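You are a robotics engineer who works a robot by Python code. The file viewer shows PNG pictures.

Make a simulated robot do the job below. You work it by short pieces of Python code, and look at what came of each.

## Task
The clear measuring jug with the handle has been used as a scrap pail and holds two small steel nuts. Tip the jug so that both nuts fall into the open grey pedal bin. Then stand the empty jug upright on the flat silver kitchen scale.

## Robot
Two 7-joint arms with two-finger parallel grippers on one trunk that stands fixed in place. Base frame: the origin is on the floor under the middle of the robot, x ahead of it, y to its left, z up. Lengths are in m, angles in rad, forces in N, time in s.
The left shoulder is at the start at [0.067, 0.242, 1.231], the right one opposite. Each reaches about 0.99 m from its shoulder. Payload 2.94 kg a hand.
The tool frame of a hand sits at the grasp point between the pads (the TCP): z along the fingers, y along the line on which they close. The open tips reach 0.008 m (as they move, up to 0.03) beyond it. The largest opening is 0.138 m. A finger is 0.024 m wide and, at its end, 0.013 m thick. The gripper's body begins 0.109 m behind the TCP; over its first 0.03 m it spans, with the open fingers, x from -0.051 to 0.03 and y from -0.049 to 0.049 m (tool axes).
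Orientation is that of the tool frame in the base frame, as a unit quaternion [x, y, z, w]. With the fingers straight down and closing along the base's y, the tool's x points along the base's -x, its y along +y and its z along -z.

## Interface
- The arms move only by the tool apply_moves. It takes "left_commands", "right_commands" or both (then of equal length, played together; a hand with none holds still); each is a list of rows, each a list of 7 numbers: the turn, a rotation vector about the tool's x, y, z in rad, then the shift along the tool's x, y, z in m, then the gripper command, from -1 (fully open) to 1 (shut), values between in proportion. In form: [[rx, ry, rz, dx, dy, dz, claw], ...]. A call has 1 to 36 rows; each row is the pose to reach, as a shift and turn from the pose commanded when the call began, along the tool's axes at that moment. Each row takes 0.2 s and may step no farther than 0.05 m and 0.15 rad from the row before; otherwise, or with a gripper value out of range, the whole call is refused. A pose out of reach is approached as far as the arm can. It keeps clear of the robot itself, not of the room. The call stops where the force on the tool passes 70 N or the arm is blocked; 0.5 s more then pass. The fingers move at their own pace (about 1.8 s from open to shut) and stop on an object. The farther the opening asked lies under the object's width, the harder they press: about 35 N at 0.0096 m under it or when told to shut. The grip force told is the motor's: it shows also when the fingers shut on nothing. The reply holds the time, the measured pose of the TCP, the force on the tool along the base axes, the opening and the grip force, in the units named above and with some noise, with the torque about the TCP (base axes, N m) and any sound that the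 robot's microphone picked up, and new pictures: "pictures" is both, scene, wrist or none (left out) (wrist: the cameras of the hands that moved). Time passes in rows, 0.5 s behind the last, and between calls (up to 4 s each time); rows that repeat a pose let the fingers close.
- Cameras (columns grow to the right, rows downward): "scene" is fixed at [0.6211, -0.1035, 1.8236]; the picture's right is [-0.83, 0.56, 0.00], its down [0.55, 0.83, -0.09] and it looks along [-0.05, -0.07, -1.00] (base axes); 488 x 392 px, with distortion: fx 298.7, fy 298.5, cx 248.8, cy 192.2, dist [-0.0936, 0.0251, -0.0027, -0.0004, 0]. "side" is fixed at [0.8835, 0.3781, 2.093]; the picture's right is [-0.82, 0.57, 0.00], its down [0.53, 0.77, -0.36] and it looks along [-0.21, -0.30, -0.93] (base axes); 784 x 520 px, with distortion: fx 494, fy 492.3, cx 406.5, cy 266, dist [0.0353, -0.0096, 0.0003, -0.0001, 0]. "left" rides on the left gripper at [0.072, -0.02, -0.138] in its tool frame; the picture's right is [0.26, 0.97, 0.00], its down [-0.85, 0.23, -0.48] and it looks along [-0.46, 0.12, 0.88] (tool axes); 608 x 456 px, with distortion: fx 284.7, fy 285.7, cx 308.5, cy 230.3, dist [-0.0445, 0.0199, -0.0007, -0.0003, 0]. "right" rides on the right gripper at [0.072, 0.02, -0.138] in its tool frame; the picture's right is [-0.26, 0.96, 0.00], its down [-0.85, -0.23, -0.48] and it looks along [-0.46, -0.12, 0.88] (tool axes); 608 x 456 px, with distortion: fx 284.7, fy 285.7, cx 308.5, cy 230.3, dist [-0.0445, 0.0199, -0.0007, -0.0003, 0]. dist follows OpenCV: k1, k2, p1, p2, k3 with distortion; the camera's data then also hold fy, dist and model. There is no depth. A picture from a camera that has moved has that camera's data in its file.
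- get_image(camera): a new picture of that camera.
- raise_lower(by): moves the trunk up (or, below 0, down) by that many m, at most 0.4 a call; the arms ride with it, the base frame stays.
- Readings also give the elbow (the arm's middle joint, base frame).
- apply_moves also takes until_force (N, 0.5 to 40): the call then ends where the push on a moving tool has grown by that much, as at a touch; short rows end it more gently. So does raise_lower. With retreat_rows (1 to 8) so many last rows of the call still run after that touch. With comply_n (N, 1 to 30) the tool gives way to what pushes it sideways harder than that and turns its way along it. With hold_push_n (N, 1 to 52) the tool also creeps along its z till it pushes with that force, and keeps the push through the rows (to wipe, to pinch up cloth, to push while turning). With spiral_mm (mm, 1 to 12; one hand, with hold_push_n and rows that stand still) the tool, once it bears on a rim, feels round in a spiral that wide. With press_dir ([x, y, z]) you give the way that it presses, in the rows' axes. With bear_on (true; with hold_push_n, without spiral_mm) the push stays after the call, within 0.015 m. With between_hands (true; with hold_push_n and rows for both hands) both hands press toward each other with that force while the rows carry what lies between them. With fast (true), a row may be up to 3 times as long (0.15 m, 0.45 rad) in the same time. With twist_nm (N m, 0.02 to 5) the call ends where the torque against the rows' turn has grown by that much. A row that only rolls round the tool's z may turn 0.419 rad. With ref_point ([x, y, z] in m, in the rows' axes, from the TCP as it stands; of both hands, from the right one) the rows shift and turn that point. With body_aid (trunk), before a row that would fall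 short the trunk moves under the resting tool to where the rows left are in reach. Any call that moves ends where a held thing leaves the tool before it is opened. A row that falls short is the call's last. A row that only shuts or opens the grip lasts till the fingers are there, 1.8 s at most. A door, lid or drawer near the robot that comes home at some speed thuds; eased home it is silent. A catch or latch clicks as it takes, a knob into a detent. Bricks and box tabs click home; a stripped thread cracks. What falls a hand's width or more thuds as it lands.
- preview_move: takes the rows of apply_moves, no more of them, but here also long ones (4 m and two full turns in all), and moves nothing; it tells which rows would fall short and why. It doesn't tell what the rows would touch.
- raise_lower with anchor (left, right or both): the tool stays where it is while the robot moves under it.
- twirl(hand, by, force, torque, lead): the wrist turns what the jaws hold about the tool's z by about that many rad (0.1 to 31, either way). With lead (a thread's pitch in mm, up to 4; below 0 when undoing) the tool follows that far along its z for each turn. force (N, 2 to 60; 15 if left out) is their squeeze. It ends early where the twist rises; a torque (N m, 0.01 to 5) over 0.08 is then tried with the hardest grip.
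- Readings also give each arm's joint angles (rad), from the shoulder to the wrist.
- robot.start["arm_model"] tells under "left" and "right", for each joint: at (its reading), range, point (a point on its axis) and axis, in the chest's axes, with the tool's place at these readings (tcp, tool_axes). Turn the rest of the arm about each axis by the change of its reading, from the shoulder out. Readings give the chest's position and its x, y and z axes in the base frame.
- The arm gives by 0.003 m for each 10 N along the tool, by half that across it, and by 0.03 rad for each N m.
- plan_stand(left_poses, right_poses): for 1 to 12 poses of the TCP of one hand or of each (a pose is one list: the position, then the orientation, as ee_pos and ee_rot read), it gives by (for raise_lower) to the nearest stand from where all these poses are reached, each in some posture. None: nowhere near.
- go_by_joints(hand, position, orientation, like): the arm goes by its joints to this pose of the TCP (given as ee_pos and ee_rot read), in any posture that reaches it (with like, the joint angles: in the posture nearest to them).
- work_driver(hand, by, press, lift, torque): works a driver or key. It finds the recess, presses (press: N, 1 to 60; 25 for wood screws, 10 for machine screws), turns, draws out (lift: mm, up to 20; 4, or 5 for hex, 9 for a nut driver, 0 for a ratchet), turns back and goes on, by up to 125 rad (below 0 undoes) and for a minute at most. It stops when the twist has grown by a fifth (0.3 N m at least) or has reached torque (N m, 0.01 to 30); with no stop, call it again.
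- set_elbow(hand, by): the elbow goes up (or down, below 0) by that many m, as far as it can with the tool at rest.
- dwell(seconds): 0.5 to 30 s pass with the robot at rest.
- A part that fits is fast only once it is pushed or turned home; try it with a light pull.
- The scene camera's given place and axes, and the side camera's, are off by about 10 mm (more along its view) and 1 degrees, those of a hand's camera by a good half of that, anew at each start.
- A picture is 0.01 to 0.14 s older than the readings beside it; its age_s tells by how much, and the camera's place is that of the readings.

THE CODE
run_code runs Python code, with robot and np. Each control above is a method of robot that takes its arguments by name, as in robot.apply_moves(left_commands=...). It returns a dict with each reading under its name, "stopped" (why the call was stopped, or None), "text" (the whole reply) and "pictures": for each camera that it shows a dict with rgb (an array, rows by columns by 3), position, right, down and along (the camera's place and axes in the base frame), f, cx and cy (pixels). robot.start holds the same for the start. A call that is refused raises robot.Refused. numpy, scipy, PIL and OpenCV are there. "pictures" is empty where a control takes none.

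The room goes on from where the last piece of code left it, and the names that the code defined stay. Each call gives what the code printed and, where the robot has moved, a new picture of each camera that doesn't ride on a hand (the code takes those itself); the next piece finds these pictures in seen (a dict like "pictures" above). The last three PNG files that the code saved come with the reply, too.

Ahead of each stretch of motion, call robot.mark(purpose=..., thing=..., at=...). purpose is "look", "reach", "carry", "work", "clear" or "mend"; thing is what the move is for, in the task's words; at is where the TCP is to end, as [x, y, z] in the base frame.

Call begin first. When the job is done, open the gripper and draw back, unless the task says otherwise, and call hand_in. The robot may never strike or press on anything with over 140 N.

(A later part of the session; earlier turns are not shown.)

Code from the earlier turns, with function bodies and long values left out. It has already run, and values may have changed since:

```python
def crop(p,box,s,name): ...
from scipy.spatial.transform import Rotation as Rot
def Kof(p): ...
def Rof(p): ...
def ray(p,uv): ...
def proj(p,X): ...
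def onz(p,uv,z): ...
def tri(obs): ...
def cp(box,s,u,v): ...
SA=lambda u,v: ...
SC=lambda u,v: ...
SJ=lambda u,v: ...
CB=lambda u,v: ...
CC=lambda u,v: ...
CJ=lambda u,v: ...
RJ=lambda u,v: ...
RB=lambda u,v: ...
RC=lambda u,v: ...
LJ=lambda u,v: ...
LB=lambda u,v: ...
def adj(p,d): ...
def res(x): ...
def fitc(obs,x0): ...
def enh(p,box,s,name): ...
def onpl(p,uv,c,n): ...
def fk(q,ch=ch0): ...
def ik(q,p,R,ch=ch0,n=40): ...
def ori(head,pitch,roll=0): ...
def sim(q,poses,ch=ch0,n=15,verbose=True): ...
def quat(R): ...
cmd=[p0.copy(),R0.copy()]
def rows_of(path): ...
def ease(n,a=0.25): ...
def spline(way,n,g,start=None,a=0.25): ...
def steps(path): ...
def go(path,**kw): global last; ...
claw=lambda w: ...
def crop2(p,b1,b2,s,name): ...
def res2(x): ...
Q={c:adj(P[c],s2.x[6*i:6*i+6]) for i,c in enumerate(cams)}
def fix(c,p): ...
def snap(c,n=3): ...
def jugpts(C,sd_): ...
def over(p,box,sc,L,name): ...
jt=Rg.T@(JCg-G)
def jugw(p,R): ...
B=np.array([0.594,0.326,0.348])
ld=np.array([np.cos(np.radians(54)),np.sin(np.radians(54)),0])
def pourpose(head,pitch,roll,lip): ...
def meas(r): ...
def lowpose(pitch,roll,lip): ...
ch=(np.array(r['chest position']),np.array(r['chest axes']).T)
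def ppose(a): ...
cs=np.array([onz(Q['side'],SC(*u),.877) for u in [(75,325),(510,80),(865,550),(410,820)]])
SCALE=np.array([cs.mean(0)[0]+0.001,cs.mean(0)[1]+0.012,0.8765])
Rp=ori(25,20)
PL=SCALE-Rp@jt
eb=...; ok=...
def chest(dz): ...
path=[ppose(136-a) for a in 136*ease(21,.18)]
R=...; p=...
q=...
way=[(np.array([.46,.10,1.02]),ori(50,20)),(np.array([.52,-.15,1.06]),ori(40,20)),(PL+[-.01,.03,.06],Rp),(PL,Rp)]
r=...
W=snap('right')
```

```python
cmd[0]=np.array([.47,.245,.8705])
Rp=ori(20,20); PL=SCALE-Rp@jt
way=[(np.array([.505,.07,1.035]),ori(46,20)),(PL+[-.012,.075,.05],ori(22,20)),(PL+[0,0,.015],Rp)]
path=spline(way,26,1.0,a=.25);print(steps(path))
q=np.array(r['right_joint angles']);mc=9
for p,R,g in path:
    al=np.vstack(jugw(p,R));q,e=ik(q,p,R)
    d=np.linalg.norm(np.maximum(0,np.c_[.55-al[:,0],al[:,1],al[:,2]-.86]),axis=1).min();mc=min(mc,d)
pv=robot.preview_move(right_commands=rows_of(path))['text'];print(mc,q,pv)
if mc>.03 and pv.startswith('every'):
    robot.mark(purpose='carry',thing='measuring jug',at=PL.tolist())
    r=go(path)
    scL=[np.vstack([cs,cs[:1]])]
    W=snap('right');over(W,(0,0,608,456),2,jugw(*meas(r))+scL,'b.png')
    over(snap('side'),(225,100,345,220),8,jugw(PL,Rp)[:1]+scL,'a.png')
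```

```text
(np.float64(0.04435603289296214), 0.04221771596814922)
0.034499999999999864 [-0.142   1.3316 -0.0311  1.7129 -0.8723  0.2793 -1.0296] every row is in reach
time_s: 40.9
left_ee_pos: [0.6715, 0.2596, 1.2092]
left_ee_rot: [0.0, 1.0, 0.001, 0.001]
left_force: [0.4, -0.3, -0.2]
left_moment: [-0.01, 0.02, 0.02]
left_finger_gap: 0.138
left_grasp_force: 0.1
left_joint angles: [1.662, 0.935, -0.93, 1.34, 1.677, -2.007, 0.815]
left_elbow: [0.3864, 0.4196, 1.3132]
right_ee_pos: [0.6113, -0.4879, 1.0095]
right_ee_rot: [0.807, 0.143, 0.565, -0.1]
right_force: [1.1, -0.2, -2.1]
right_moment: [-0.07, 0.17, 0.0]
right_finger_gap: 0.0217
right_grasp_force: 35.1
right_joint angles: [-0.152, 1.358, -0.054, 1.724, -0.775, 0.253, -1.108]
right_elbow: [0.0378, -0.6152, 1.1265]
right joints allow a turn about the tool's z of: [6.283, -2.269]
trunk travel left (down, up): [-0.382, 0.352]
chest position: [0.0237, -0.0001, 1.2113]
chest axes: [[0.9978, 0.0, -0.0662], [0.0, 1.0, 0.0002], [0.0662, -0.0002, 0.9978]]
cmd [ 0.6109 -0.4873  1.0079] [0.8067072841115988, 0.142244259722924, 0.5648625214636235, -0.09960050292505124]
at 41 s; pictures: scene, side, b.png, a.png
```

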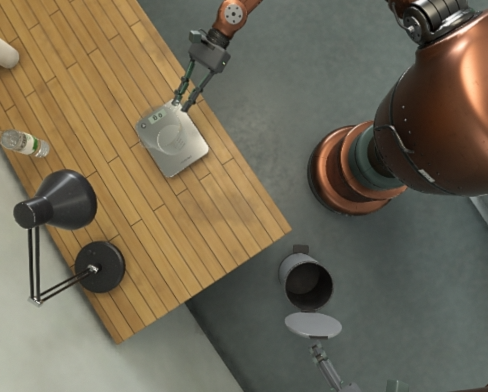

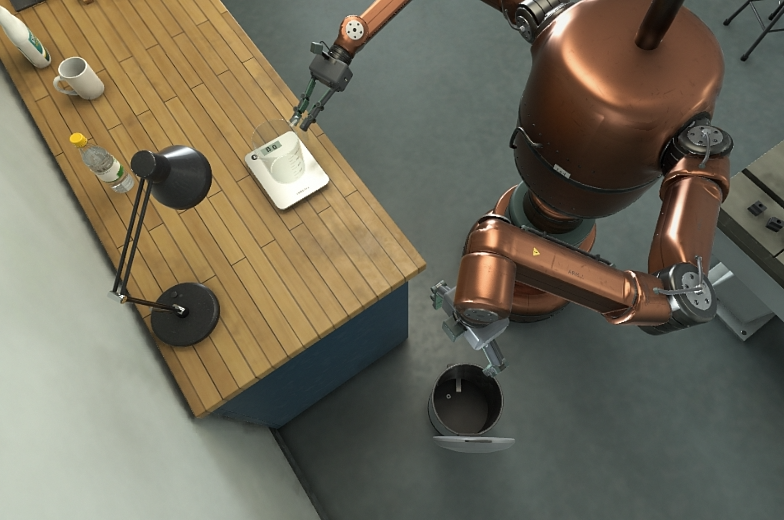

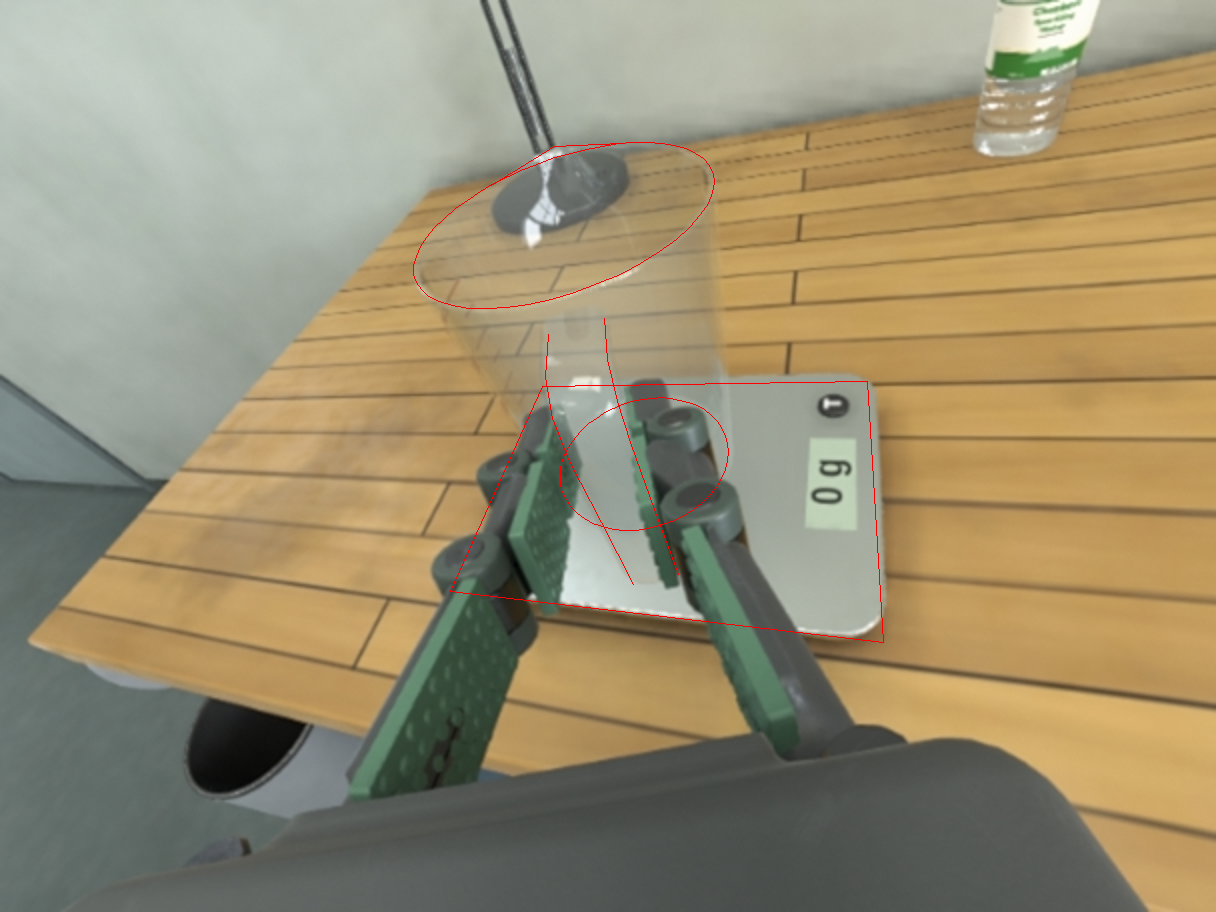

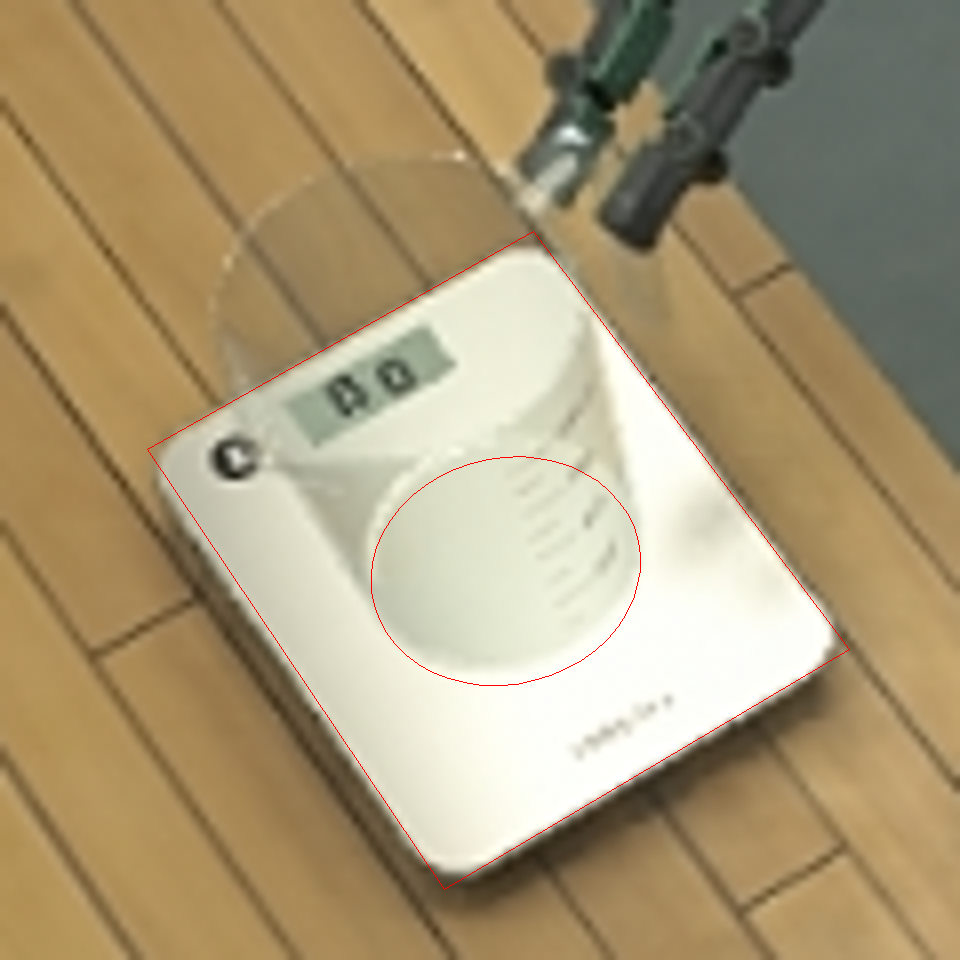

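```python
path=[(PL+[.001,0,z],Rp,1.0) for z in [.012,.008,.005,.003,.0015,0,-.0015,-.003]]
r=go(path,until_force=3)
W=snap('right');over(W,(150,40,470,340),3,jugw(*meas(r)),'b.png')
```

```text
time_s: 43.1
left_ee_pos: [0.6712, 0.2596, 1.2092]
left_ee_rot: [0.0, 1.0, 0.001, 0.001]
left_force: [-0.3, 0.1, 0.1]
left_moment: [0.0, 0.0, 0.0]
left_finger_gap: 0.138
left_grasp_force: 0.0
left_joint angles: [1.662, 0.935, -0.93, 1.34, 1.677, -2.007, 0.815]
left_elbow: [0.3864, 0.4196, 1.3132]
right_ee_pos: [0.6114, -0.4883, 0.9945]
right_ee_rot: [0.806, 0.143, 0.565, -0.101]
right_force: [0.0, 0.0, -0.4]
right_moment: [-0.02, 0.05, -0.01]
right_finger_gap: 0.0217
right_grasp_force: 34.6
right_joint angles: [-0.134, 1.316, -0.072, 1.703, -0.789, 0.26, -1.134]
right_elbow: [0.038, -0.6105, 1.1113]
right joints allow a turn about the tool's z of: [6.283, -2.269]
trunk travel left (down, up): [-0.383, 0.352]
chest position: [0.0234, -0.0, 1.2113]
chest axes: [[0.9978, 0.0001, -0.0659], [-0.0001, 1.0, 0.0002], [0.0659, -0.0002, 0.9978]]
stopped in row 8 (right hand): the force on the tool changed by as much as was asked; the commanded pose now lies on the row's line, as far along as the tool got
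cmd [ 0.6114 -0.4883  0.9945] [0.8061971393037867, 0.14303497632809117, 0.5651381931844162, -0.10102470356040008]
at 43 s; pictures: scene, side, b.png
```

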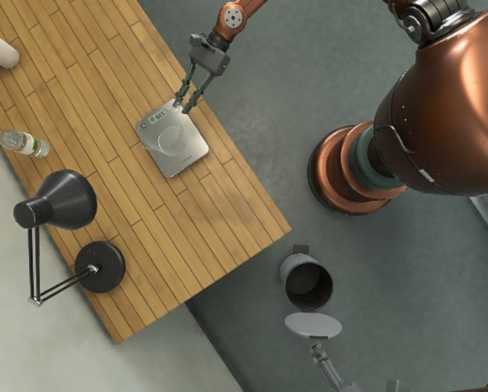

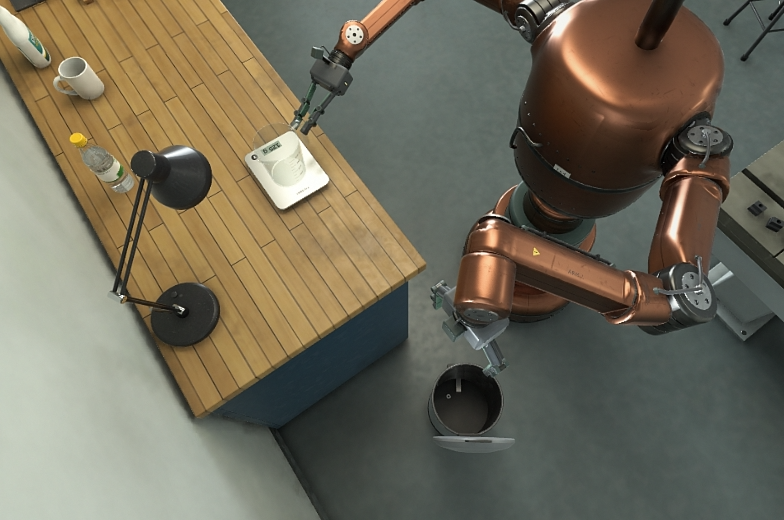

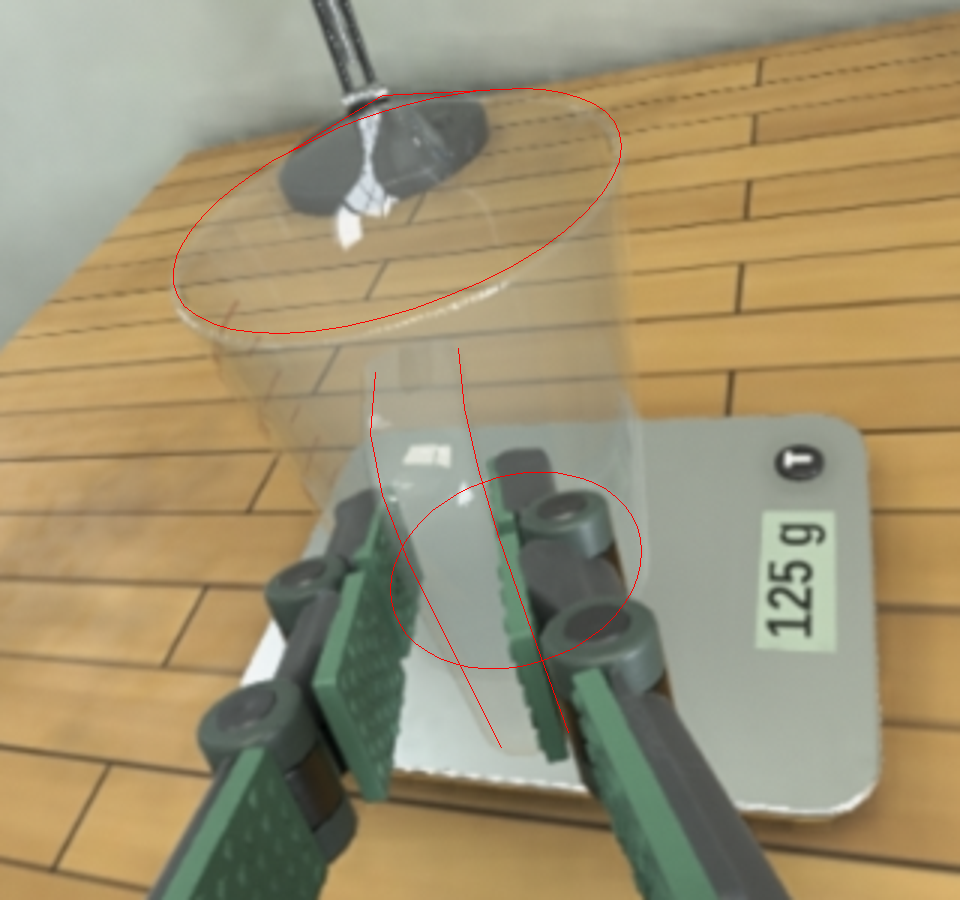

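```python
pe=cmd[0]-0.13*cmd[1][:,2]+[0,0,.01]
path=[(cmd[0].copy(),cmd[1].copy(),claw(0.06))]+spline([(pe,cmd[1].copy())],9,-1.0,a=.35)
print(robot.preview_move(right_commands=rows_of(path))['text'])
robot.mark(purpose='clear',thing='measuring jug',at=pe.tolist())
r=go(path)
W=snap('right');over(W,(0,0,608,456),2,jugw(PL+[.001,0,0],Rp)[:2],'b.png')
over(snap('left'),(280,25,420,165),7,[],'a.png')
over(snap('side'),(225,100,345,220),8,[],'c.png')
```

```text
every row is in reach
time_s: 46.2
left_ee_pos: [0.6712, 0.2593, 1.2093]
left_ee_rot: [0.0, 1.0, 0.001, 0.001]
left_force: [0.3, 0.1, -0.2]
left_moment: [-0.02, -0.01, 0.03]
left_finger_gap: 0.138
left_grasp_force: 0.2
left_joint angles: [1.662, 0.934, -0.93, 1.34, 1.677, -2.007, 0.815]
left_elbow: [0.3867, 0.4215, 1.3161]
right_ee_pos: [0.496, -0.5292, 1.0478]
right_ee_rot: [0.807, 0.141, 0.565, -0.1]
right_force: [0.4, -0.3, -0.3]
right_moment: [-0.03, 0.01, 0.0]
right_finger_gap: 0.1379
right_grasp_force: 0.0
right_joint angles: [-0.663, 1.248, 0.478, 1.88, -0.754, 0.421, -1.154]
right_elbow: [-0.079, -0.5992, 1.1425]
right joints allow a turn about the tool's z of: [5.585, -2.269]
trunk travel left (down, up): [-0.383, 0.352]
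chest position: [0.0234, -0.0001, 1.2113]
chest axes: [[0.9978, 0.0, -0.0659], [0.0, 1.0, 0.0003], [0.0659, -0.0003, 0.9978]]
cmd [ 0.4967 -0.5305  1.0488] [0.8061971393037867, 0.14303497632809117, 0.5651381931844162, -0.10102470356040008]
at 46 s; pictures: scene, side, b.png, a.png, c.png
```

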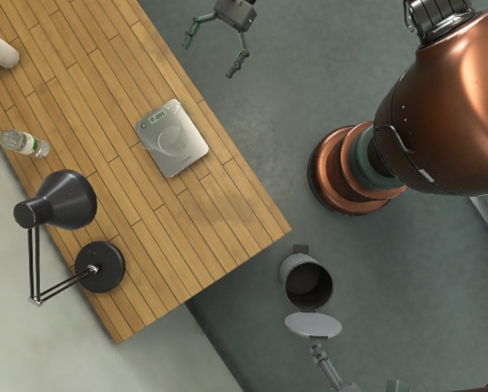

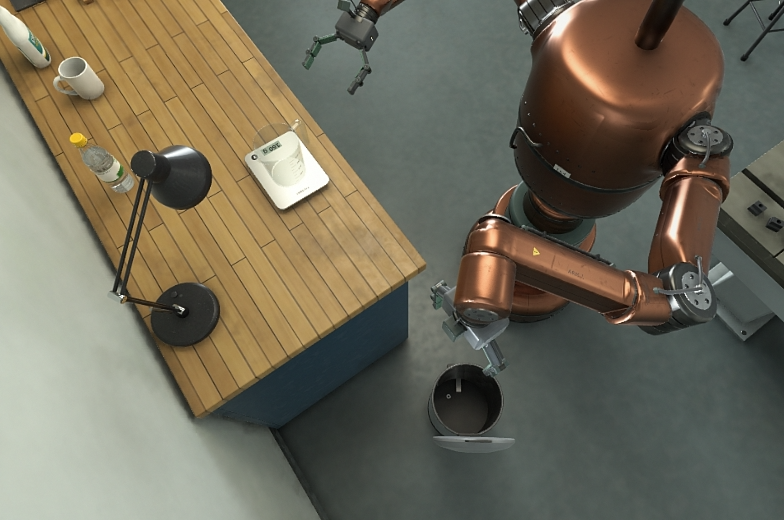

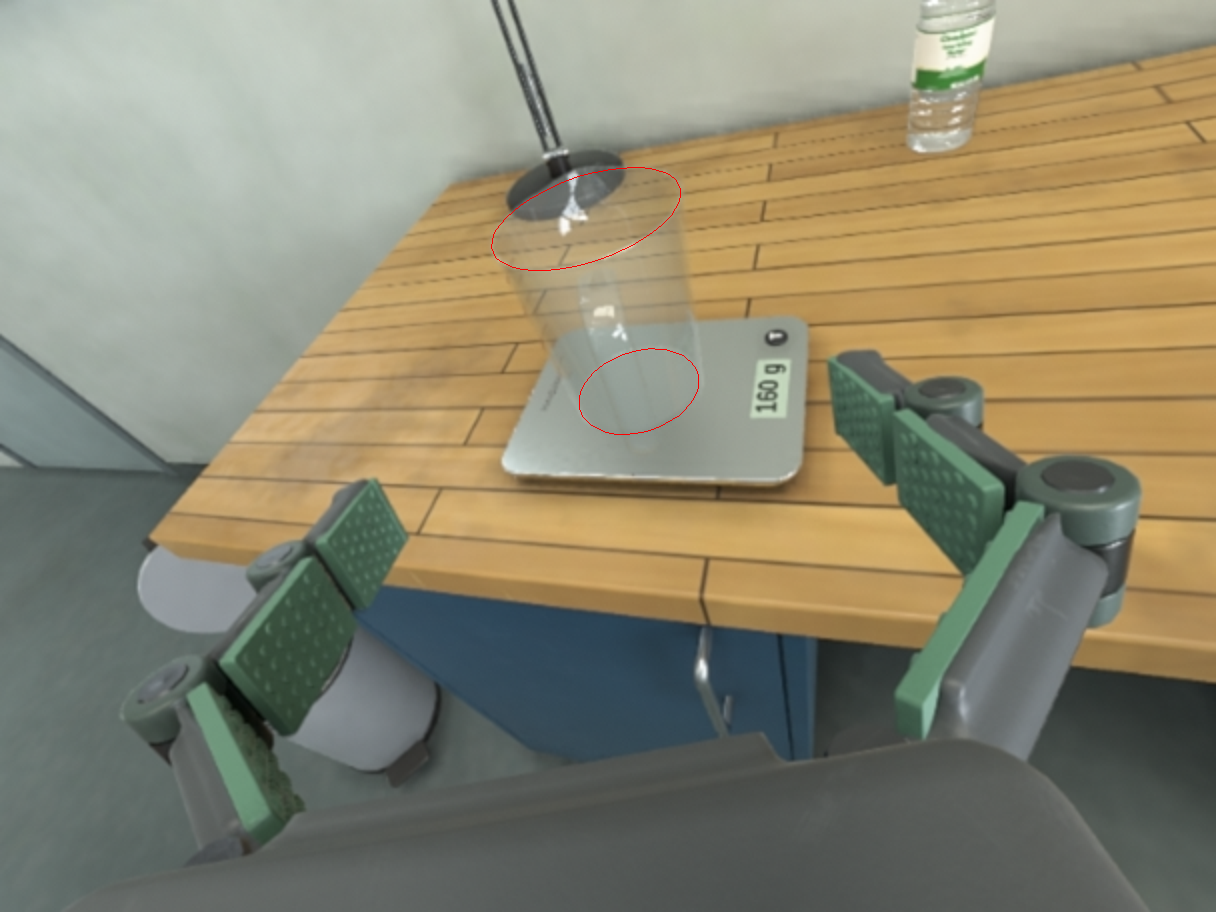

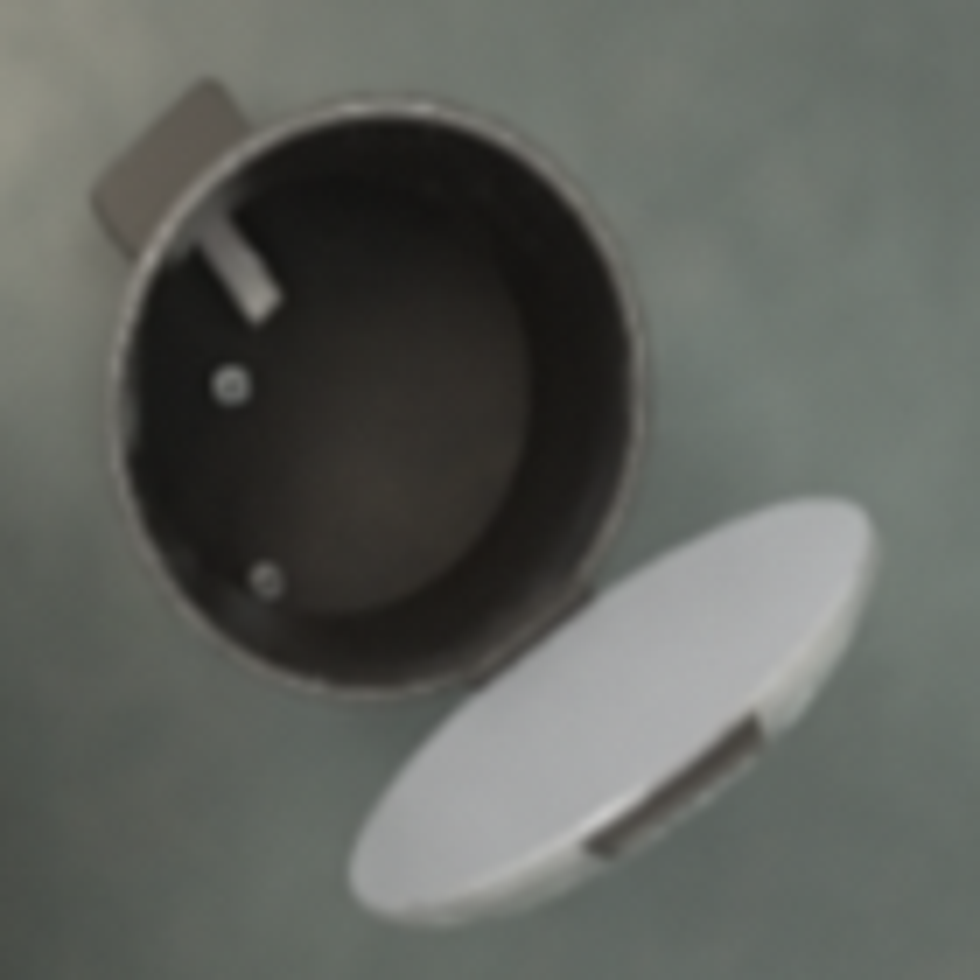

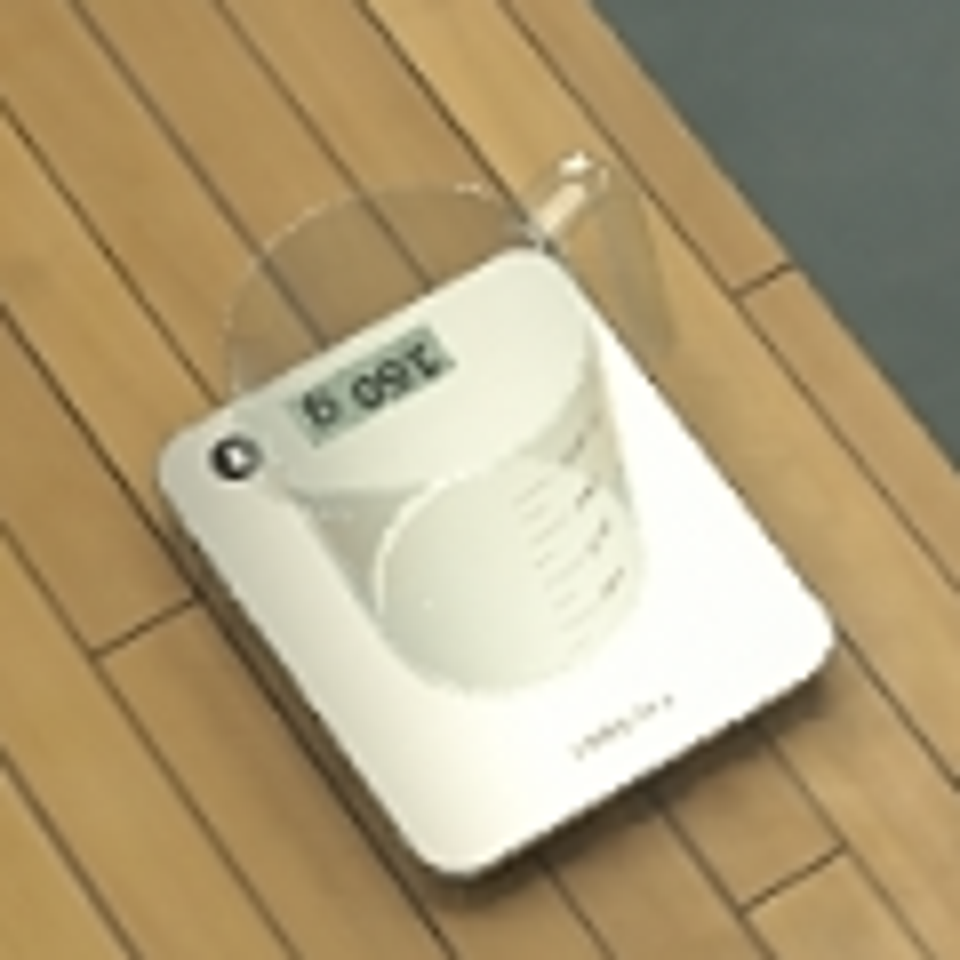

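Request:
hand_in()

```text
Handed in.
```

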